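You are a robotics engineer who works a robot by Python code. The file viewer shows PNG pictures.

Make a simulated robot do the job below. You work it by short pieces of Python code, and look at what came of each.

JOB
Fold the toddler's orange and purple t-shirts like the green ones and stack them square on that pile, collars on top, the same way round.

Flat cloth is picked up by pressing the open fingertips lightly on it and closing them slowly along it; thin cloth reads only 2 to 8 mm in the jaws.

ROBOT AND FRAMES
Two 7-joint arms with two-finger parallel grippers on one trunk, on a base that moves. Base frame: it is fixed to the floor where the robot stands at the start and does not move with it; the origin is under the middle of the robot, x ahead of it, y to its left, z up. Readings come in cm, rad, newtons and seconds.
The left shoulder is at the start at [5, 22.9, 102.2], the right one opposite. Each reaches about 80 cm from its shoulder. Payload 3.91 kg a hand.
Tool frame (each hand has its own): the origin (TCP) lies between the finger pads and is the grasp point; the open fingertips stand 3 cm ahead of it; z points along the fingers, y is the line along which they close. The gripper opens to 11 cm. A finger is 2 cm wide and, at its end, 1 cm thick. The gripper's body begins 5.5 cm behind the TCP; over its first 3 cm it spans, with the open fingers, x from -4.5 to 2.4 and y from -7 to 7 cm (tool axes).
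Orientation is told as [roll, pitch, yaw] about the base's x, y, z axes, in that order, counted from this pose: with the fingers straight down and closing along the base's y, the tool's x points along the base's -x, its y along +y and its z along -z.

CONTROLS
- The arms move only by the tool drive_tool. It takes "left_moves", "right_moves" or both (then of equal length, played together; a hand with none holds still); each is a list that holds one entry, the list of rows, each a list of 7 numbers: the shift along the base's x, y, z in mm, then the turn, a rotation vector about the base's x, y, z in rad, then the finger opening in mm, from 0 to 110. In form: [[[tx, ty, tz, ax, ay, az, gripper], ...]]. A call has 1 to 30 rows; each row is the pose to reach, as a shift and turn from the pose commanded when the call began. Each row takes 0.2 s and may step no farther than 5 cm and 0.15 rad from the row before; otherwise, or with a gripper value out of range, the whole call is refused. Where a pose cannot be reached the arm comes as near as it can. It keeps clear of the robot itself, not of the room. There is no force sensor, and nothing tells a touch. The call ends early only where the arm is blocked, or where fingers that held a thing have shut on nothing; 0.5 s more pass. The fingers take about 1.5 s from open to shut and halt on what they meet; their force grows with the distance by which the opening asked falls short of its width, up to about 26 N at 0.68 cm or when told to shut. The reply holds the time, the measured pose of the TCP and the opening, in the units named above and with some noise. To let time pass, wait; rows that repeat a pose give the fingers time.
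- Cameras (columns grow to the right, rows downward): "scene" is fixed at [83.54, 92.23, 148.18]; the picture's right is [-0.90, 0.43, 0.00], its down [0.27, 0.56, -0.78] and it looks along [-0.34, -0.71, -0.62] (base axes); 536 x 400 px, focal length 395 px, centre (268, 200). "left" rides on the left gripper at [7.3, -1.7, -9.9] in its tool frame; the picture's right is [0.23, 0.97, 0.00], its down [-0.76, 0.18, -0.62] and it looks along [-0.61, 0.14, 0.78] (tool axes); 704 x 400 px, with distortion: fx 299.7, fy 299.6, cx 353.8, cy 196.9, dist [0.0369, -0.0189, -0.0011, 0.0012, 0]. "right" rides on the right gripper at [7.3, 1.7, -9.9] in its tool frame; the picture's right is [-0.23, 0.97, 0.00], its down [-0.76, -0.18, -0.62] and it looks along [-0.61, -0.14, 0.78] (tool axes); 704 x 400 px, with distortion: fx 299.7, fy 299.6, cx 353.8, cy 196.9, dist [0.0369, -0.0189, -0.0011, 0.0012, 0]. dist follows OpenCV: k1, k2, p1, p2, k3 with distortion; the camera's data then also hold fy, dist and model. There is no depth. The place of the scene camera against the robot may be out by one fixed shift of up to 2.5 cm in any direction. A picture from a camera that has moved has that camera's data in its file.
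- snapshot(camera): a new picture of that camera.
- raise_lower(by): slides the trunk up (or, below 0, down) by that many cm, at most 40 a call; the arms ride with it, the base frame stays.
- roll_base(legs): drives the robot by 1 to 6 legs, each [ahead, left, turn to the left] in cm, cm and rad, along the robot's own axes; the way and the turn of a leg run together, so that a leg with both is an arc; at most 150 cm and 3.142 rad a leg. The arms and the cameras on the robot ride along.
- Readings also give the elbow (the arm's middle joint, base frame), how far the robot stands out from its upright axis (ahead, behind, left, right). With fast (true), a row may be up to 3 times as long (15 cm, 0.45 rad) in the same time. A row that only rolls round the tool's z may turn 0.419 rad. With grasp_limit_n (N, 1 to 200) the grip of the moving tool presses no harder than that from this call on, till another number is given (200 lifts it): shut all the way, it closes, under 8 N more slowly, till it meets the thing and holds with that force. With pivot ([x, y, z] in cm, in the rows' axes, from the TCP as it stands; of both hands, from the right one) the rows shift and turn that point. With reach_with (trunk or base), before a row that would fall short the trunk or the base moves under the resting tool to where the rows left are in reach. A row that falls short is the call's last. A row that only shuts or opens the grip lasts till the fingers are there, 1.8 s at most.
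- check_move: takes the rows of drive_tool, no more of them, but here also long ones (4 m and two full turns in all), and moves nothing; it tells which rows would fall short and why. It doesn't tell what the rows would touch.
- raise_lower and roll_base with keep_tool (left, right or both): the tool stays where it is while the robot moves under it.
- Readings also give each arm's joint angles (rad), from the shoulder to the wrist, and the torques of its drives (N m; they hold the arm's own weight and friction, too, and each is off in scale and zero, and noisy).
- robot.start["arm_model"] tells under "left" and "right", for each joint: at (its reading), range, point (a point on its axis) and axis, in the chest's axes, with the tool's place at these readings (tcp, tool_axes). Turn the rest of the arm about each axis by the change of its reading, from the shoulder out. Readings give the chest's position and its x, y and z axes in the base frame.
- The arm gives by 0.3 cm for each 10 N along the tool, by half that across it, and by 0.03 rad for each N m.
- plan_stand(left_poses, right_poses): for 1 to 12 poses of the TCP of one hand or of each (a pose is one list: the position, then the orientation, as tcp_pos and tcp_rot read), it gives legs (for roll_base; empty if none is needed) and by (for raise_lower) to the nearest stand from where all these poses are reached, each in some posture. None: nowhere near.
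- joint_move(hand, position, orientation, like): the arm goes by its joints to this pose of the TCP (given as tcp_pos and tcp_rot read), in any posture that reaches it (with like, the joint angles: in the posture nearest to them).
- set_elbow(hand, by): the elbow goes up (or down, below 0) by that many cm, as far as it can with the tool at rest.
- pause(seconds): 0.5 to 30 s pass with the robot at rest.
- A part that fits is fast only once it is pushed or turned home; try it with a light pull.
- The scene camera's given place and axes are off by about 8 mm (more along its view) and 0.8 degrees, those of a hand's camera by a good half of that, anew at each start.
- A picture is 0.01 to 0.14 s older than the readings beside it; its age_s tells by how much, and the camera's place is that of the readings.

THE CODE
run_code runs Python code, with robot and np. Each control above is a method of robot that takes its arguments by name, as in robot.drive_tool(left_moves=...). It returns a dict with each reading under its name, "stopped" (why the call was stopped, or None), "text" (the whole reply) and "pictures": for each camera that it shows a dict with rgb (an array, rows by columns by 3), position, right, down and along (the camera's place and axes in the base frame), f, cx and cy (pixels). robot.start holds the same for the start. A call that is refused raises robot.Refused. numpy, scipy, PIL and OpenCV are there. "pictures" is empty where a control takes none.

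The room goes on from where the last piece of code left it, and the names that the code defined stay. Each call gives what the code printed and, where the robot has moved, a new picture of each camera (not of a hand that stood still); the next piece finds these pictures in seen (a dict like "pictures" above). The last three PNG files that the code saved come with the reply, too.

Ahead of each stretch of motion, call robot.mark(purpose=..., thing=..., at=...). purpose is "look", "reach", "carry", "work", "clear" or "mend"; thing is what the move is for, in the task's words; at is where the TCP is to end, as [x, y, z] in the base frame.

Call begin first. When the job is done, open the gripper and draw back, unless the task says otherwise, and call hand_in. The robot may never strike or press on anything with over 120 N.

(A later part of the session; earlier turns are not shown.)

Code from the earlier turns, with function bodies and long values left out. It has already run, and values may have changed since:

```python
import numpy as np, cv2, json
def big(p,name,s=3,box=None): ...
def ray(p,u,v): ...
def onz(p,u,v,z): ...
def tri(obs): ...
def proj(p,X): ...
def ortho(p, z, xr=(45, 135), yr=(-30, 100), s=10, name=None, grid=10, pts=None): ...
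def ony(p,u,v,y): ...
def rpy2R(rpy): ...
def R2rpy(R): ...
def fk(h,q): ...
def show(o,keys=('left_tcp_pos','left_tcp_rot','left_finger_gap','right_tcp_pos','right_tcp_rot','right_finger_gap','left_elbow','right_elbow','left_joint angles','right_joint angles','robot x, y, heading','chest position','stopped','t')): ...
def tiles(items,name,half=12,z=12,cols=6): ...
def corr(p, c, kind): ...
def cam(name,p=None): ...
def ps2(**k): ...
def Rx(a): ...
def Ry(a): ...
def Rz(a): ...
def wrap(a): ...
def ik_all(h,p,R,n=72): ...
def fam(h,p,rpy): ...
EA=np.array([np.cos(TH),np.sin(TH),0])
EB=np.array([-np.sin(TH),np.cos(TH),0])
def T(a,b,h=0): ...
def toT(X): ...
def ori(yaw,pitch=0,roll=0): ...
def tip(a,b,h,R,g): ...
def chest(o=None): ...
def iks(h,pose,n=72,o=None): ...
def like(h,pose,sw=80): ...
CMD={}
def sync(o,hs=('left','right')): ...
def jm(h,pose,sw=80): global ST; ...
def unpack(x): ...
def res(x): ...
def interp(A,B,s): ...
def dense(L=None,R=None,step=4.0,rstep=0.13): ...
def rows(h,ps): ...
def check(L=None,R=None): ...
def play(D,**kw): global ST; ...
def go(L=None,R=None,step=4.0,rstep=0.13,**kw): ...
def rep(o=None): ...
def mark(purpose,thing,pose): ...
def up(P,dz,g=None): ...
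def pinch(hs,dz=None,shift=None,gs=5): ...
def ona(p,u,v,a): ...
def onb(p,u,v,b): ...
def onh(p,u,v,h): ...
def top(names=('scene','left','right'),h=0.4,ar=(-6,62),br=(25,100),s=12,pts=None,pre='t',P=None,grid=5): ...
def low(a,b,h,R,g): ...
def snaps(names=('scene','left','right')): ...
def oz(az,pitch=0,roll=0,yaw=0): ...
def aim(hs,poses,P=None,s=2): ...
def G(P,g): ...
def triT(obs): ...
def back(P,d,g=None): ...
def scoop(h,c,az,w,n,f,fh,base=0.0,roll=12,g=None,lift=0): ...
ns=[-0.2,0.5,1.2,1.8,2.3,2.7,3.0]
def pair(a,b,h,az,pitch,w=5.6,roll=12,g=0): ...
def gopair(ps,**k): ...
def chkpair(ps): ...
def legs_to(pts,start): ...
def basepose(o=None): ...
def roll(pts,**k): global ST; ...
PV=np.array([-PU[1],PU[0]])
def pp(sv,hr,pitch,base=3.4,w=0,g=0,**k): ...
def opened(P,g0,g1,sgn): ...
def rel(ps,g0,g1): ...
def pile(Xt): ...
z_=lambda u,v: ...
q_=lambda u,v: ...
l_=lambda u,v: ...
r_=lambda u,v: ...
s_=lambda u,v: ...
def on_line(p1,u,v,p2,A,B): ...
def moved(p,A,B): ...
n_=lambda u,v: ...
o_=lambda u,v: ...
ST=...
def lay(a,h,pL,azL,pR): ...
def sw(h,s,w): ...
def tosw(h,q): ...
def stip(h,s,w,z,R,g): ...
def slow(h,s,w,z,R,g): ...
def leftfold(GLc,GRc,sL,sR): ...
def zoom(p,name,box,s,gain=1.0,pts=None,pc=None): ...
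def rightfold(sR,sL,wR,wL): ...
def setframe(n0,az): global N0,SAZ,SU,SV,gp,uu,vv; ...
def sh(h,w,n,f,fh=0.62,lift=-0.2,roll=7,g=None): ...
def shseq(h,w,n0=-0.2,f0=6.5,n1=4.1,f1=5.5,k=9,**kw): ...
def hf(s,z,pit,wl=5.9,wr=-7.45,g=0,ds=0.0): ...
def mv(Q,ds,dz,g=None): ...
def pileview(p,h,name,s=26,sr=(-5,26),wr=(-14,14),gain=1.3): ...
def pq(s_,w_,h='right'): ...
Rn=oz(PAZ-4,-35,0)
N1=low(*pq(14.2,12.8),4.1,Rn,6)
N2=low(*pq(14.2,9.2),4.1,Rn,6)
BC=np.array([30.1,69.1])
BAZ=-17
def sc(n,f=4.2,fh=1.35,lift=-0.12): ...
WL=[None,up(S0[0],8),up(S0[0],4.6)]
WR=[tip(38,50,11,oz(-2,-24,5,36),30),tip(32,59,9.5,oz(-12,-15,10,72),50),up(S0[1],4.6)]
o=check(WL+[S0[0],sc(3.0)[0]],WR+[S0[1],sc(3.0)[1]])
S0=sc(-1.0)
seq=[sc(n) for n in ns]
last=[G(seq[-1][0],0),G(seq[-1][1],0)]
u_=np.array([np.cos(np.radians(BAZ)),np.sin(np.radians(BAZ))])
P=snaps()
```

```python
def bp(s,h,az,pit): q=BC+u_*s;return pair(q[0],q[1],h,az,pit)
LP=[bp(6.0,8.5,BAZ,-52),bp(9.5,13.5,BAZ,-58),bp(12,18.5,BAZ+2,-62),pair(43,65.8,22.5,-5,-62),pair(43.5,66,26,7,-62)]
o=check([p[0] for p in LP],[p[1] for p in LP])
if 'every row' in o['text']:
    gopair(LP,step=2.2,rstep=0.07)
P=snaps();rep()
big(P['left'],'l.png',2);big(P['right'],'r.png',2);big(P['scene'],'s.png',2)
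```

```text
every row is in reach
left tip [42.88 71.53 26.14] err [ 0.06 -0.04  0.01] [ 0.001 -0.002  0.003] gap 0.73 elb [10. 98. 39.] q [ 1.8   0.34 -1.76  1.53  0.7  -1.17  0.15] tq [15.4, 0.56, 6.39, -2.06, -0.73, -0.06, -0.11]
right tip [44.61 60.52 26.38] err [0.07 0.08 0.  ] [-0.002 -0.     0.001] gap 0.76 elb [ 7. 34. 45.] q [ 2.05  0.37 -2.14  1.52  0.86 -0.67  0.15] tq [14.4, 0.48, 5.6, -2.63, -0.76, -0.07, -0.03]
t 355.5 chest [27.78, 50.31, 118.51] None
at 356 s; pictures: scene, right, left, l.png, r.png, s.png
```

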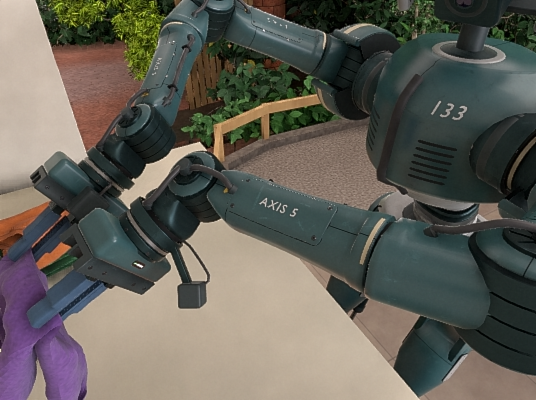

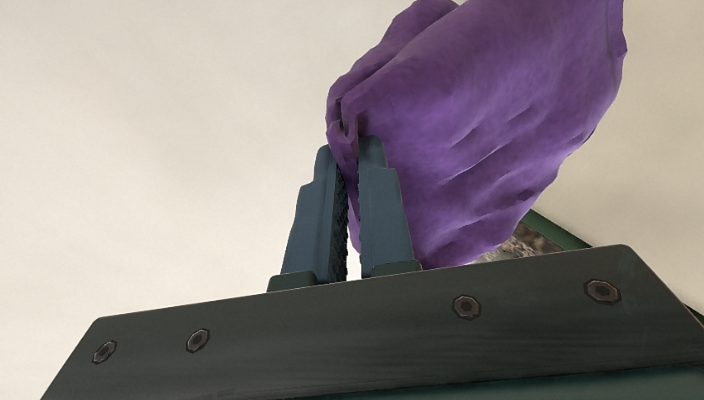

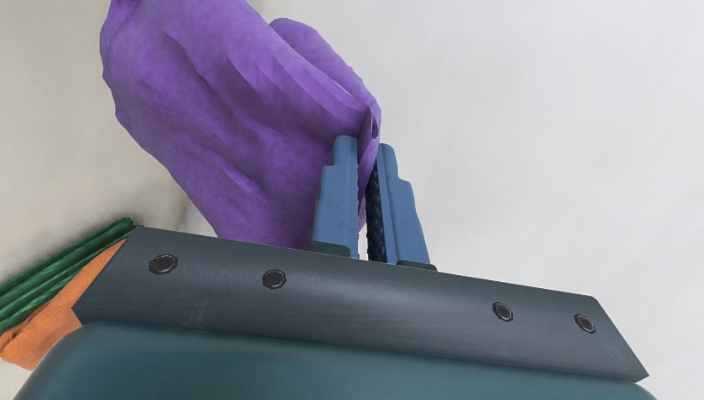

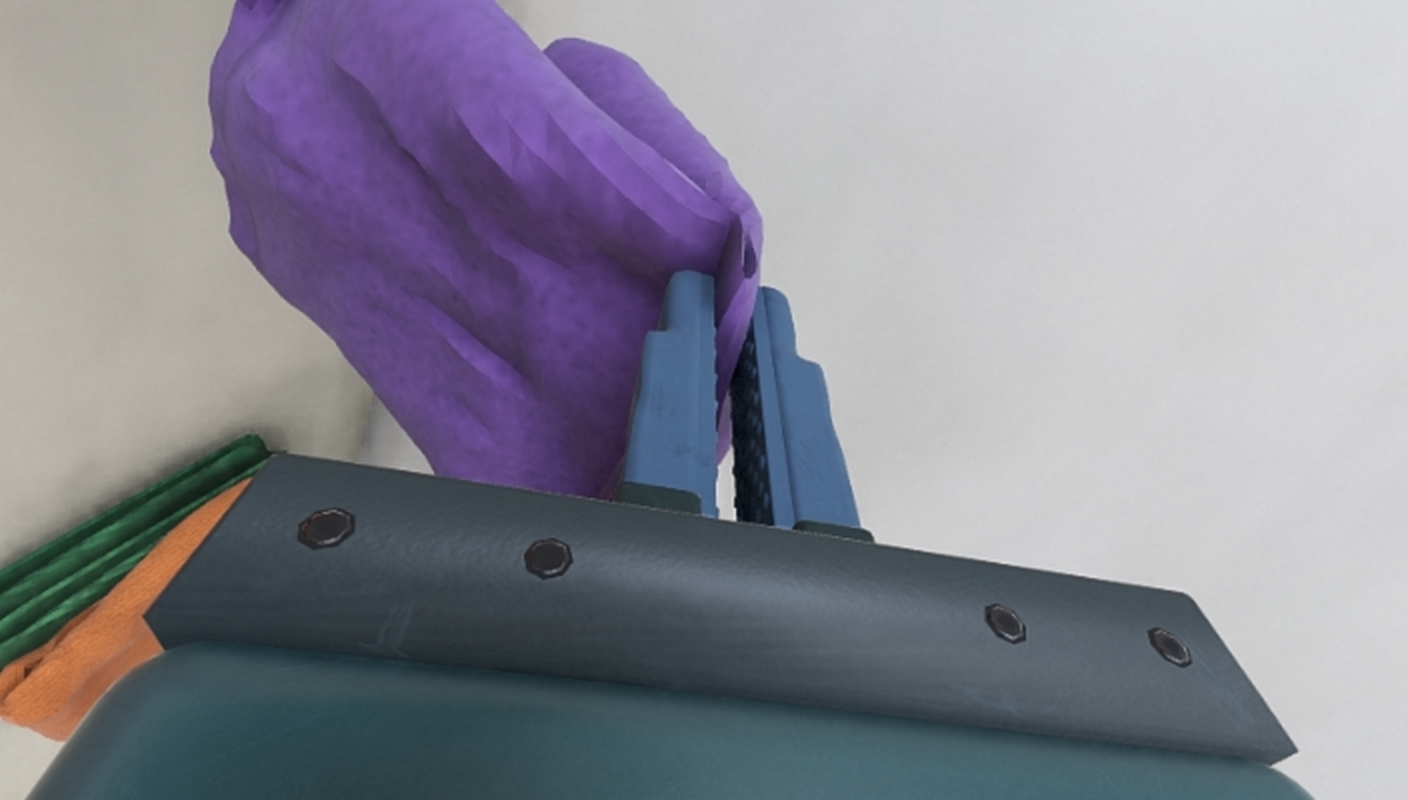

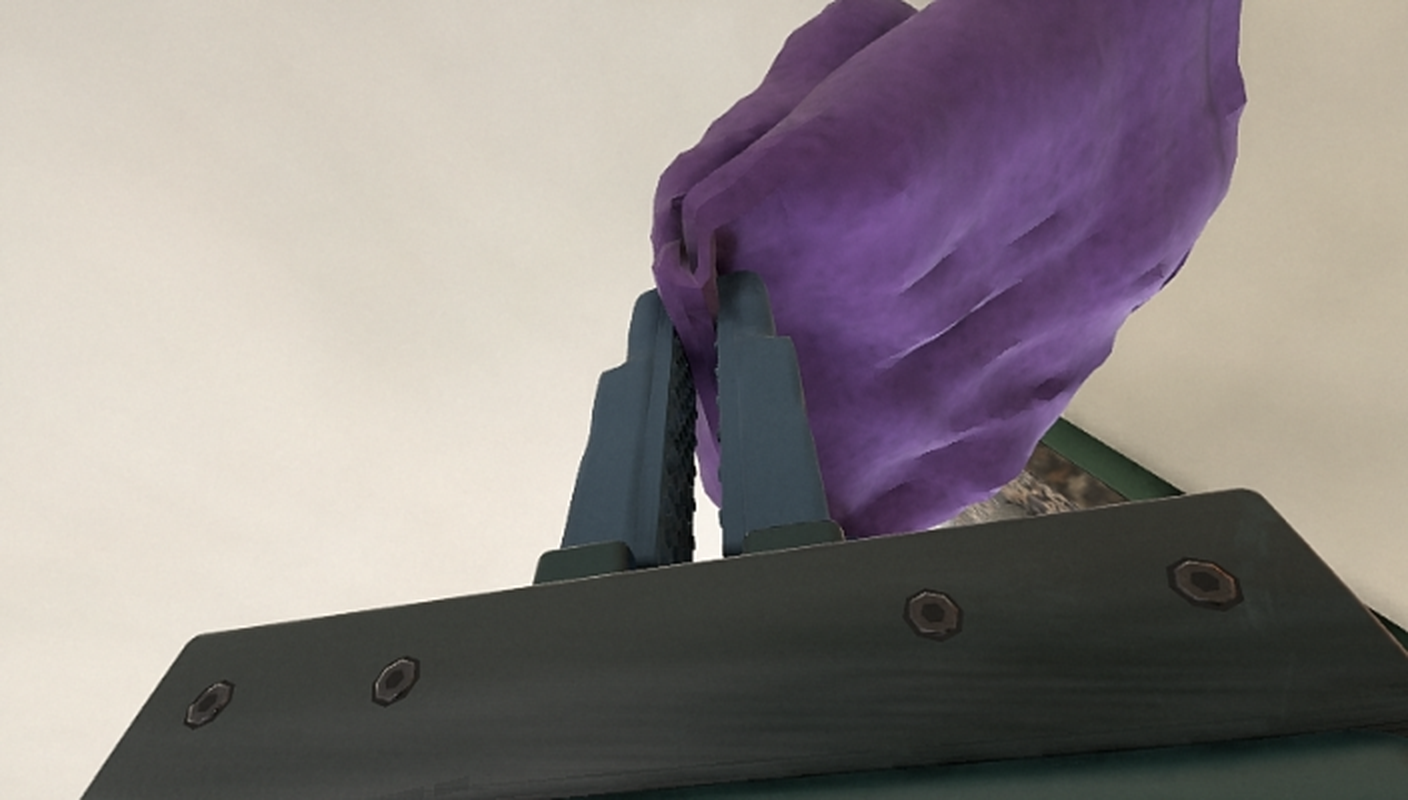

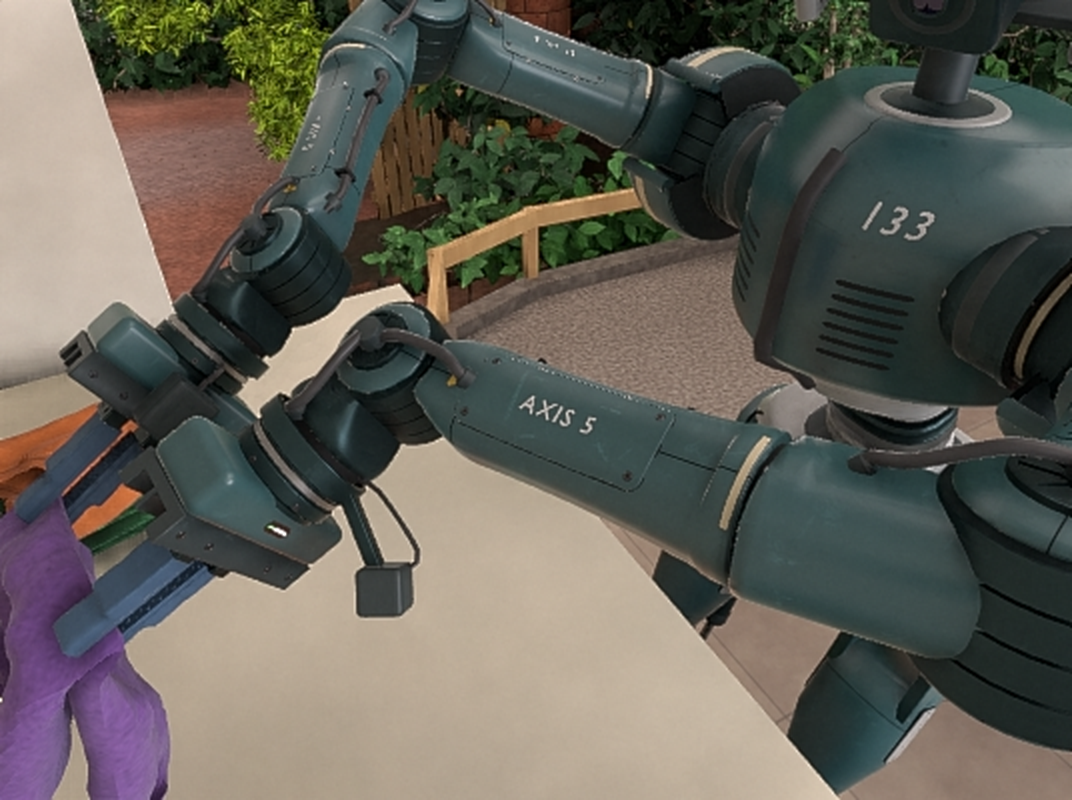

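```python
mark('carry','folded purple t-shirt',pp(3,1.2,-52,base=6)[1])
roll([(22.5,38,0.051),(22.5,20,0.051),(30.5,3,0.19)])
P=snaps();rep()
for h in('left','right'):
    p_,R_,g_=CMD[h];print(h,pile(toT(p_+3*R_[:,2])),g_)
big(P['left'],'l.png',2);big(P['right'],'r.png',2);zoom(P['scene'],'s.png',(0,40,260,310),4,1.2)
```

```text
base [30.3    3.26   0.193] None
left tip [41.28 33.2  26.09] err [0. 0. 0.] [0. 0. 0.] gap 0.73 elb [ 5. 55. 39.] q [ 1.8   0.34 -1.77  1.53  0.69 -1.17  0.15] tq [15.04, 1.25, 6.26, -1.62, -0.83, 0.11, -0.05]
right tip [44.44 22.49 26.34] err [0. 0. 0.] [0. 0. 0.] gap 0.76 elb [11. -9. 45.] q [ 2.05  0.37 -2.14  1.52  0.85 -0.67  0.16] tq [14.76, -0.08, 5.37, -2.88, -0.65, -0.05, -0.03]
t 361.5 chest [30.3, 3.26, 118.48] None
left [ 6.7  6.4 26.1] 0.0
right [ 7.1 -4.7 26.3] 0.0
at 362 s; pictures: scene, right, left, l.png, r.png, s.png
```

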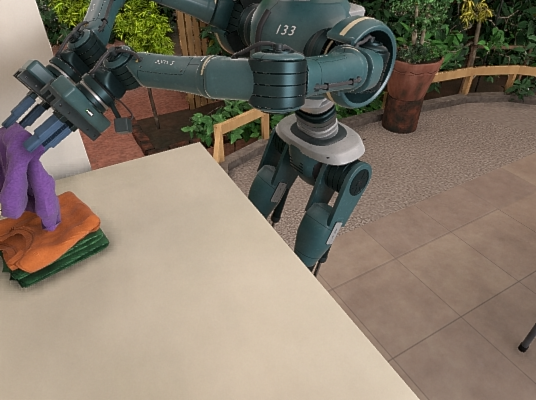

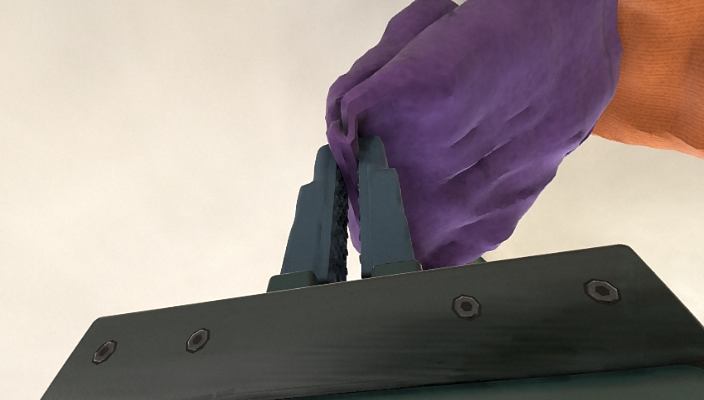

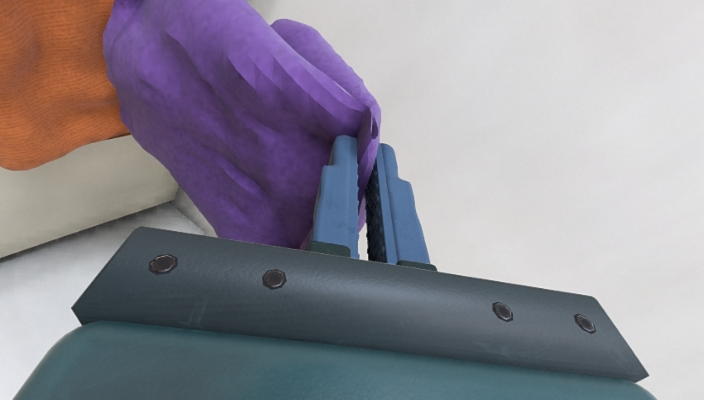

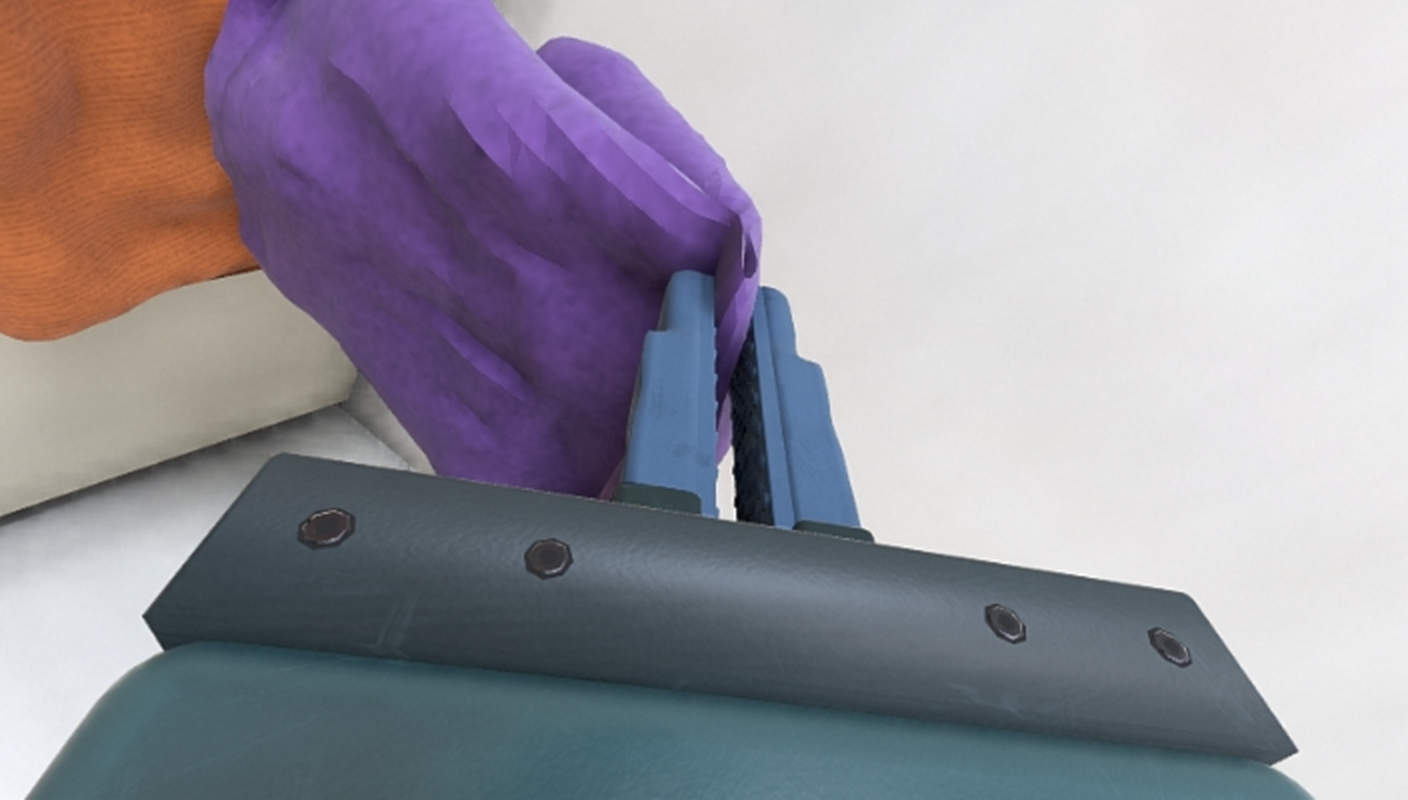

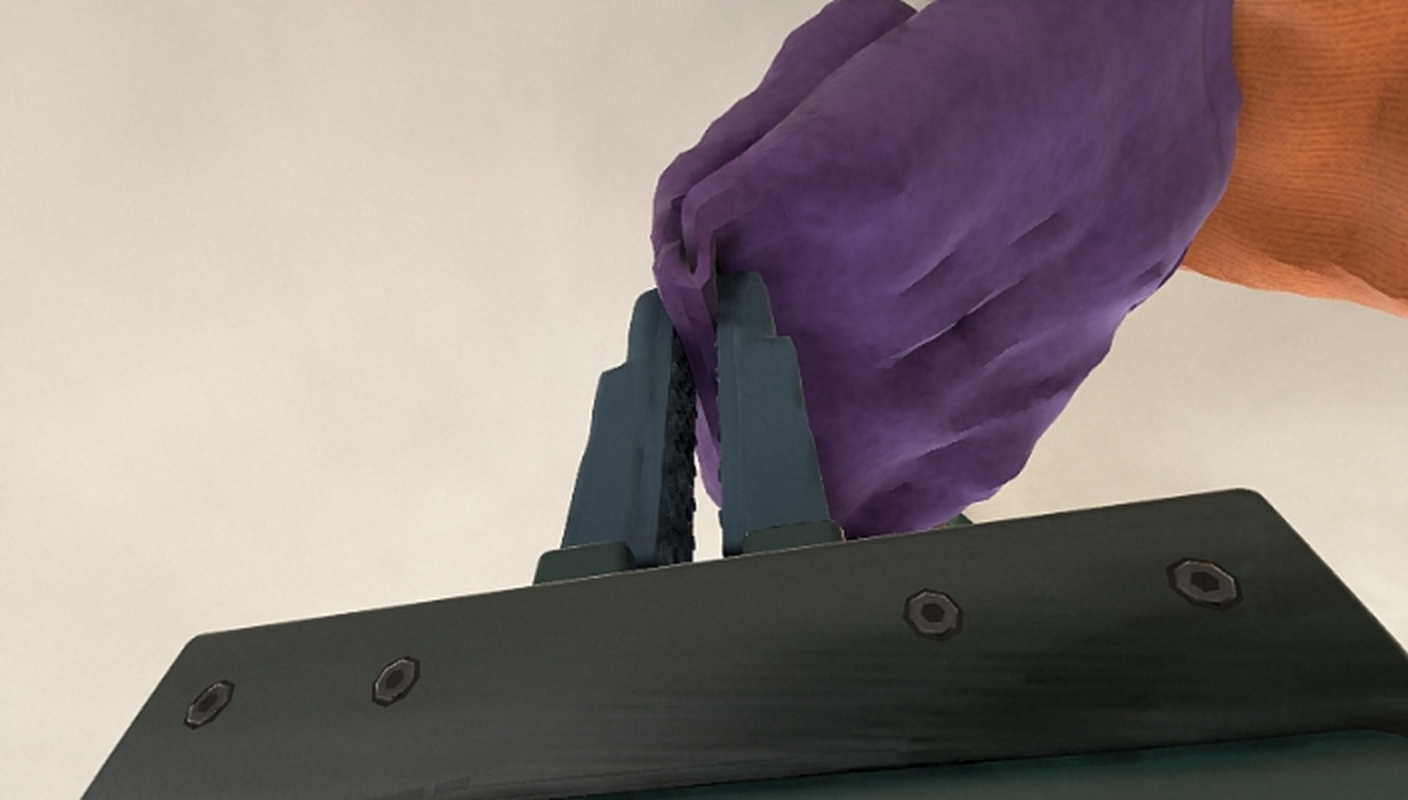

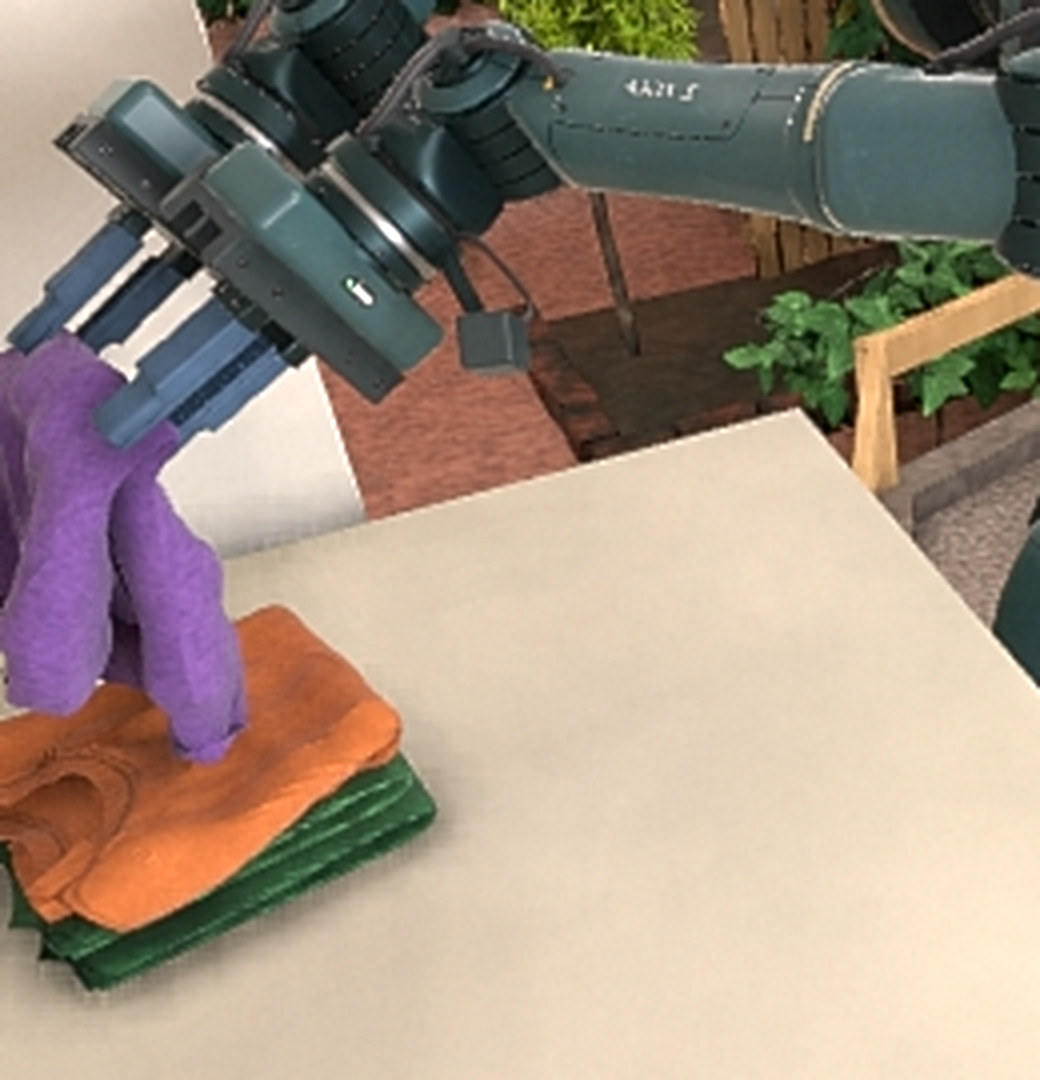

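```python
ps=cam('scene',P['scene']);pl=cam('left',P['left']);pr=cam('right',P['right'])
def onw(p,u,v,w):
    o,d=ray(p,u,v);PV3=PV[0]*EA+PV[1]*EB;t=(w-pile(toT(o))[1])/(d@PV3);return pile(toT(o+t*d))
for nm,uv in dict(hem=(50,230),hem2=(61,220),shoulder=(13,218),mid=(30,210),tipL=(28,150),bulge=(55,182)).items():
    print(nm,[onw(ps,*uv,w) for w in(6,7.5,9)])
print('L cam',pile(toT(pl['position'])),'R cam',pile(toT(pr['position'])))
for nm,uv in dict(a=(103,38),b=(108,80),c=(121,120),d=(150,152)).items(): print('L',nm,[onw(pl,*uv,w) for w in(6,3,0,-4,-8)])
for nm,uv in dict(a=(617,2),b=(620,50),c=(612,100),d=(592,135)).items(): print('R',nm,[onw(pr,*uv,w) for w in(-8,-4,0,4,7)])
zoom(P['scene'],'s.png',(0,110,120,300),6,1.6)
```

```text
hem [array([8.8, 6. , 8.8]), array([8.9, 7.5, 9.9]), array([ 9.1,  9. , 11. ])]
hem2 [array([6.2, 6. , 9.9]), array([ 6.5,  7.5, 11. ]), array([ 6.7,  9. , 12.1])]
shoulder [array([13.4,  6. , 14.7]), array([13.4,  7.5, 15.7]), array([13.5,  9. , 16.7])]
mid [array([10.4,  6. , 14.8]), array([10.5,  7.5, 15.8]), array([10.6,  9. , 16.8])]
tipL [array([ 6.6,  6. , 26.2]), array([ 6.9,  7.5, 27. ]), array([ 7.1,  9. , 27.7])]
bulge [array([ 4.6,  6. , 18.4]), array([ 4.9,  7.5, 19.3]), array([ 5.1,  9. , 20.2])]
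L cam [-6.  14.8 28.7] R cam [ -4.7 -12.8  29. ]
L a [array([ 2.4,  6. , 14. ]), array([5.3, 3. , 9. ]), array([ 8.1, -0. ,  4. ]), array([11.9, -4. , -2.6]), array([15.8, -8. , -9.3])]
L b [array([ 0.7,  6. , 16.8]), array([ 3. ,  3. , 12.8]), array([ 5.4, -0. ,  8.8]), array([ 8.4, -4. ,  3.4]), array([11.5, -8. , -2. ])]
L c [array([-0.3,  6. , 19.1]), array([ 1.6,  3. , 15.8]), array([ 3.6, -0. , 12.5]), array([ 6.2, -4. ,  8.2]), array([ 8.8, -8. ,  3.8])]
L d [array([-0.6,  6. , 20.9]), array([ 1.3,  3. , 18.2]), array([ 3.1, -0. , 15.6]), array([ 5.6, -4. , 12. ]), array([ 8.1, -8. ,  8.5])]
R a [array([ 0.7, -8. , 19.2]), array([ 5.3, -4. , 11. ]), array([ 9.9, -0. ,  2.8]), array([14.5,  4. , -5.4]), array([ 17.9,   7. , -11.5])]
R b [array([-0.6, -8. , 21.3]), array([ 2.8, -4. , 14.9]), array([ 6.2, -0. ,  8.5]), array([9.6, 4. , 2.1]), array([12.1,  7. , -2.7])]
R c [array([-1.5, -8. , 23. ]), array([ 1.1, -4. , 18. ]), array([ 3.8, -0. , 13. ]), array([6.4, 4. , 8. ]), array([8.4, 7. , 4.2])]
R d [array([-1.9, -8. , 24. ]), array([ 0.5, -4. , 19.9]), array([ 2.9, -0. , 15.8]), array([ 5.3,  4. , 11.6]), array([7.1, 7. , 8.5])]
at 362 s; pictures: s.png
```

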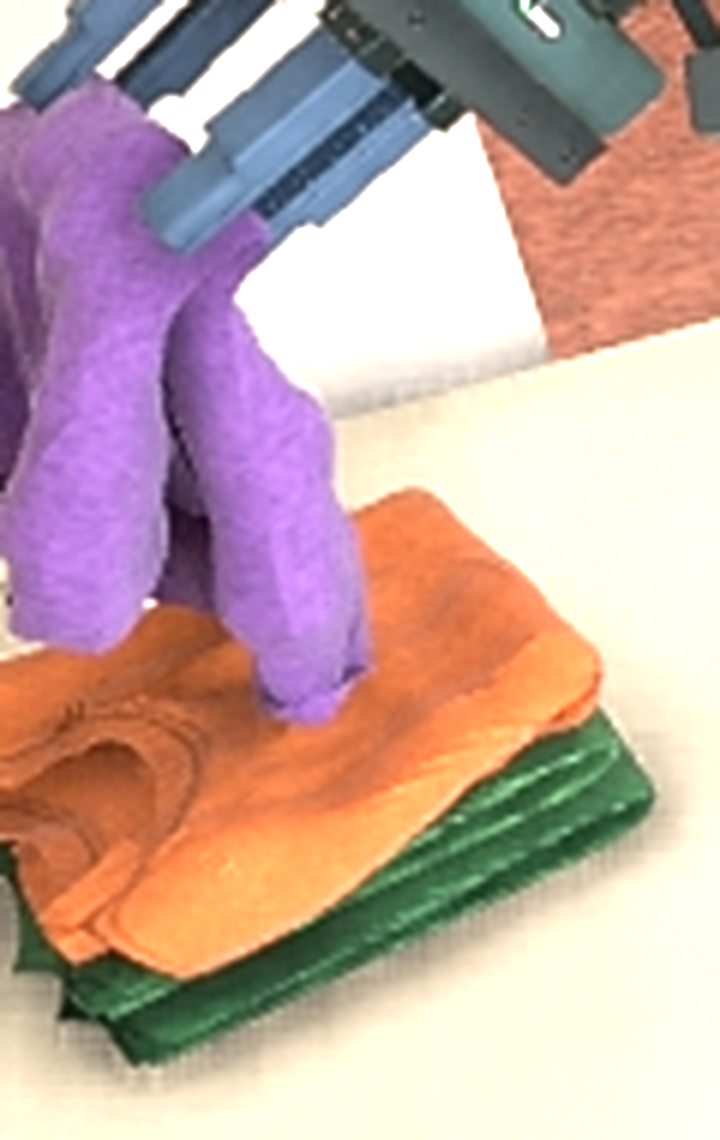

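```python
def ph(s_,h_,pit,w=0): return pp(s_,h_,pit,base=0,w=w)
LAY1=[ph(12,25.5,-66,0.2),ph(16.3,23.7,-68),ph(15.8,21.8,-67),ph(12.8,20.2,-64),ph(9.2,17.8,-62)]
LAY2=[ph(6.2,14.4,-58),ph(4.0,10.6,-54),ph(3.0,8.0,-52)]
A=LAY1+LAY2
o=check([p[0] for p in A],[p[1] for p in A])
if 'every row' in o['text']:
    mark('carry','folded purple t-shirt',LAY2[-1][1])
    gopair(LAY1,step=[2.0,1.5,1.0,1.8,1.8])
P=snaps();rep()
big(P['left'],'l.png',2);big(P['right'],'r.png',2);zoom(P['scene'],'s.png',(0,110,150,300),6,1.5)
```

```text
every row is in reach
left tip [43.89 32.93 17.97] err [ 0.01 -0.11  0.04] [-0.001 -0.002  0.002] gap 0.73 elb [ 6. 53. 34.] q [ 1.64  0.28 -1.81  1.4   0.53 -1.07  0.22] tq [15.35, 0.91, 5.97, -1.61, -0.68, -0.06, -0.11]
right tip [47.1  22.07 18.24] err [ 0.05 -0.13  0.06] [-0.002  0.002  0.004] gap 0.76 elb [13. -8. 39.] q [ 1.83  0.36 -2.12  1.4   0.63 -0.61  0.24] tq [15.27, -0.3, 5.37, -2.56, -0.54, 0.02, -0.12]
t 366.8 chest [30.32, 3.19, 118.49] None
at 367 s; pictures: scene, right, left, l.png, r.png, s.png
```

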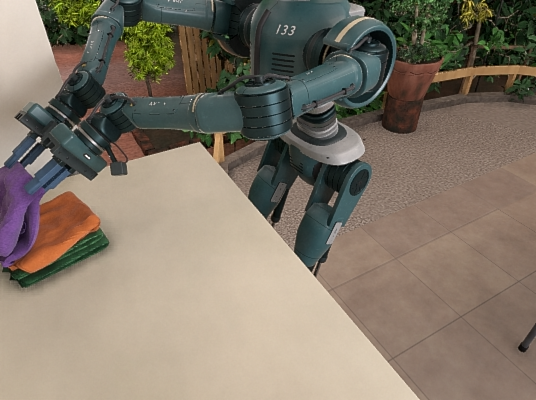

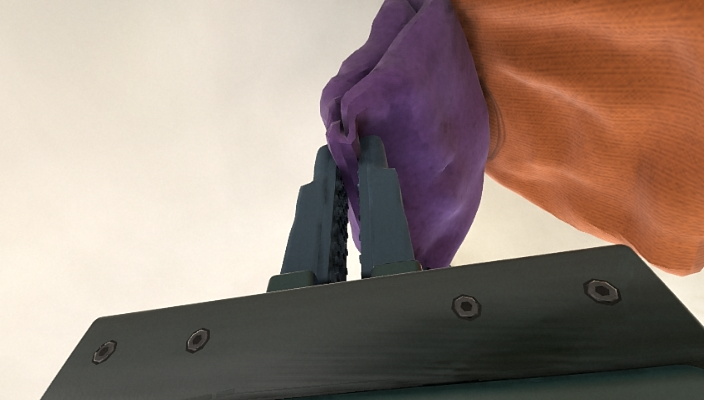

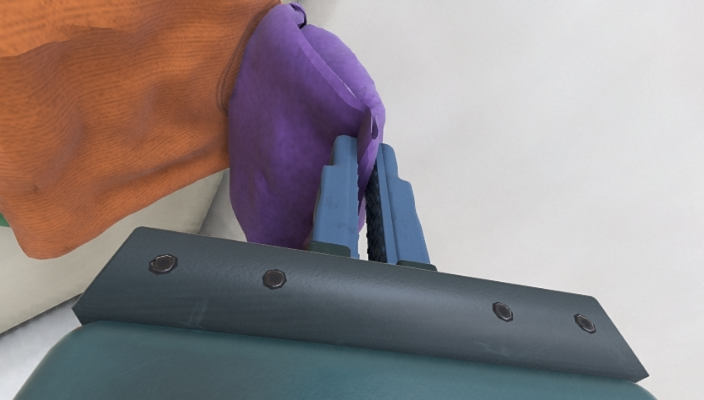

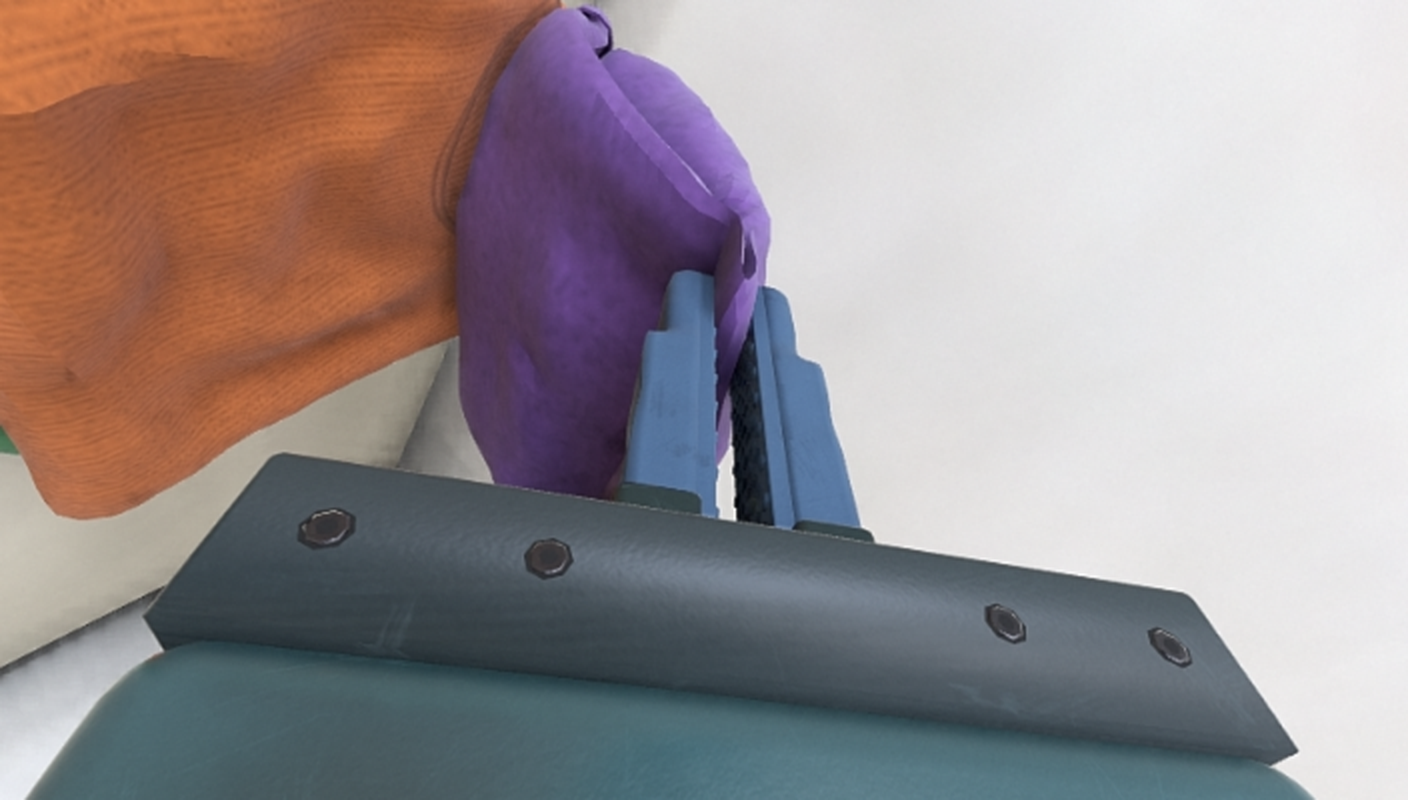

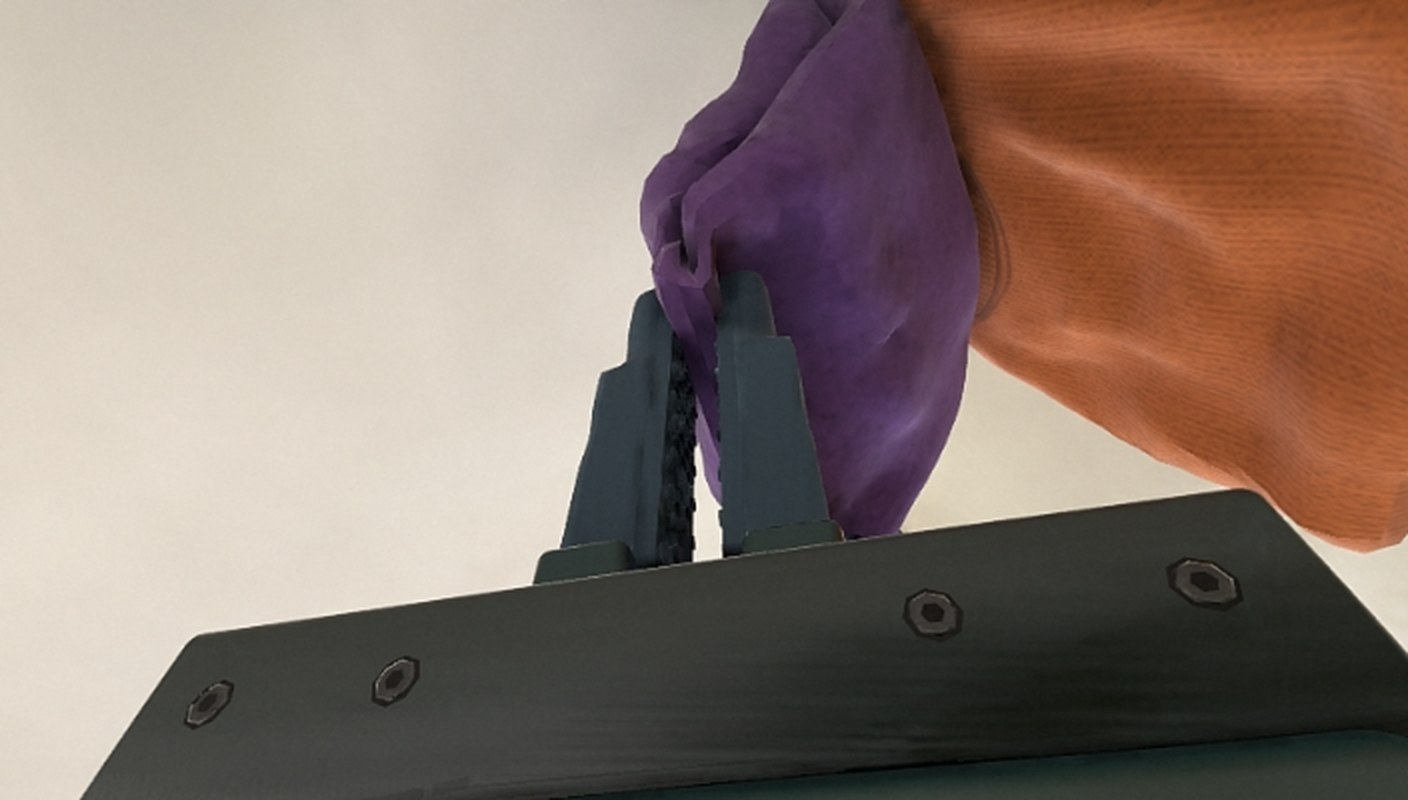

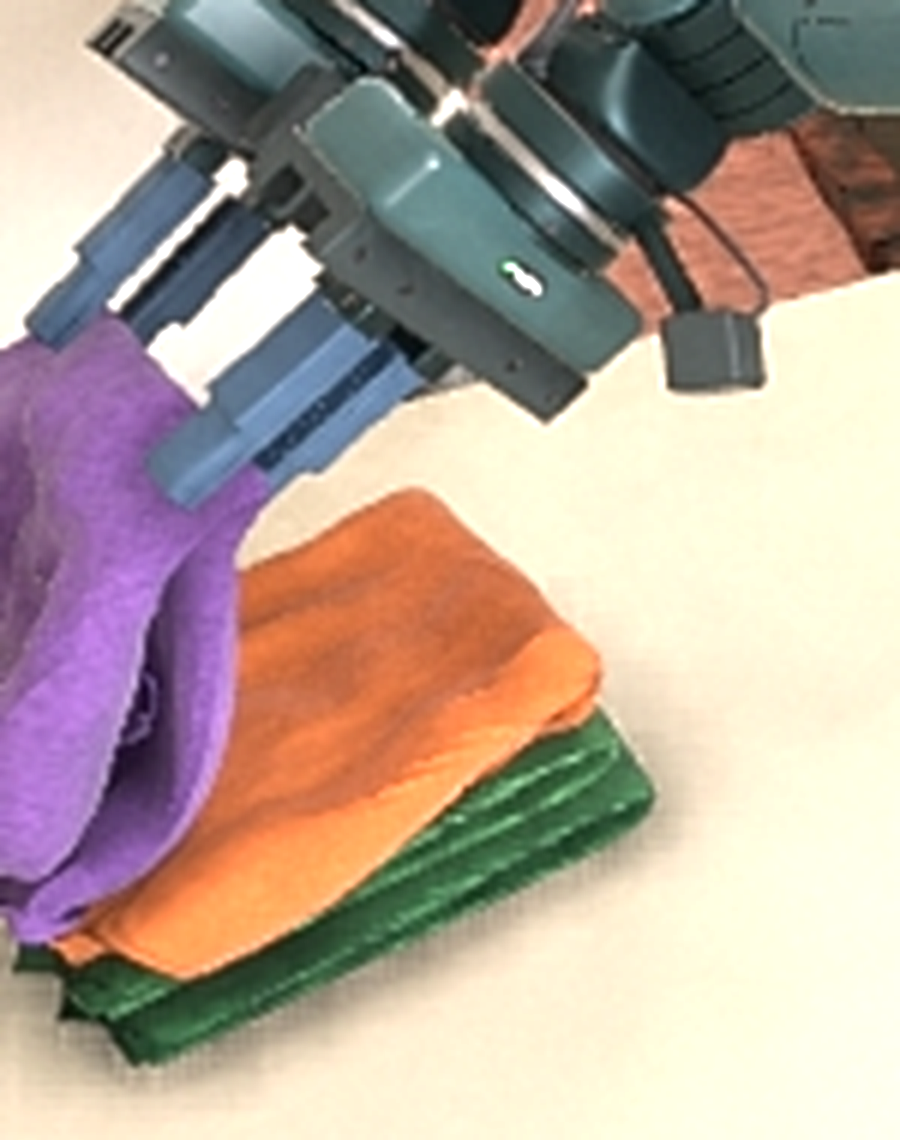

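```python
ps=cam('scene',P['scene']);pl=cam('left',P['left'])
print('hem corner',[pile(onh(ps,6,266,hh)) for hh in(5.5,6.5,7.5)],[pile(onh(pl,296,3,hh)) for hh in(5.5,6.5,7.5)])
gopair(LAY2,step=1.6)
P=snaps();rep()
big(P['left'],'l.png',2);big(P['right'],'r.png',2);zoom(P['scene'],'s.png',(0,130,170,310),6,1.5)
```

```text
hem corner [array([18. ,  6.2,  5.5]), array([18. ,  7.4,  6.5]), array([18.1,  8.6,  7.5])] [array([19. ,  6.6,  5.5]), array([17.5,  7.1,  6.5]), array([15.9,  7.6,  7.5])]
left tip [37.93 31.32  8.1 ] err [ 0.05 -0.14 -0.02] [-0.002  0.001 -0.001] gap 0.7 elb [ 6. 54. 30.] q [ 1.52  0.32 -1.85  1.54  0.54 -1.09  0.29] tq [15.35, 0.44, 6.17, -0.38, -0.58, -0.19, -0.1]
right tip [41.08 20.52  8.39] err [ 0.02 -0.12  0.01] [ 0.001 -0.    -0.003] gap 0.76 elb [ 13. -10.  36.] q [ 1.74  0.42 -2.17  1.56  0.59 -0.64  0.29] tq [14.29, -0.29, 5.61, -1.5, -0.49, -0.11, -0.11]
t 369.2 chest [30.31, 3.18, 118.53] None
at 370 s; pictures: scene, right, left, l.png, r.png, s.png
```

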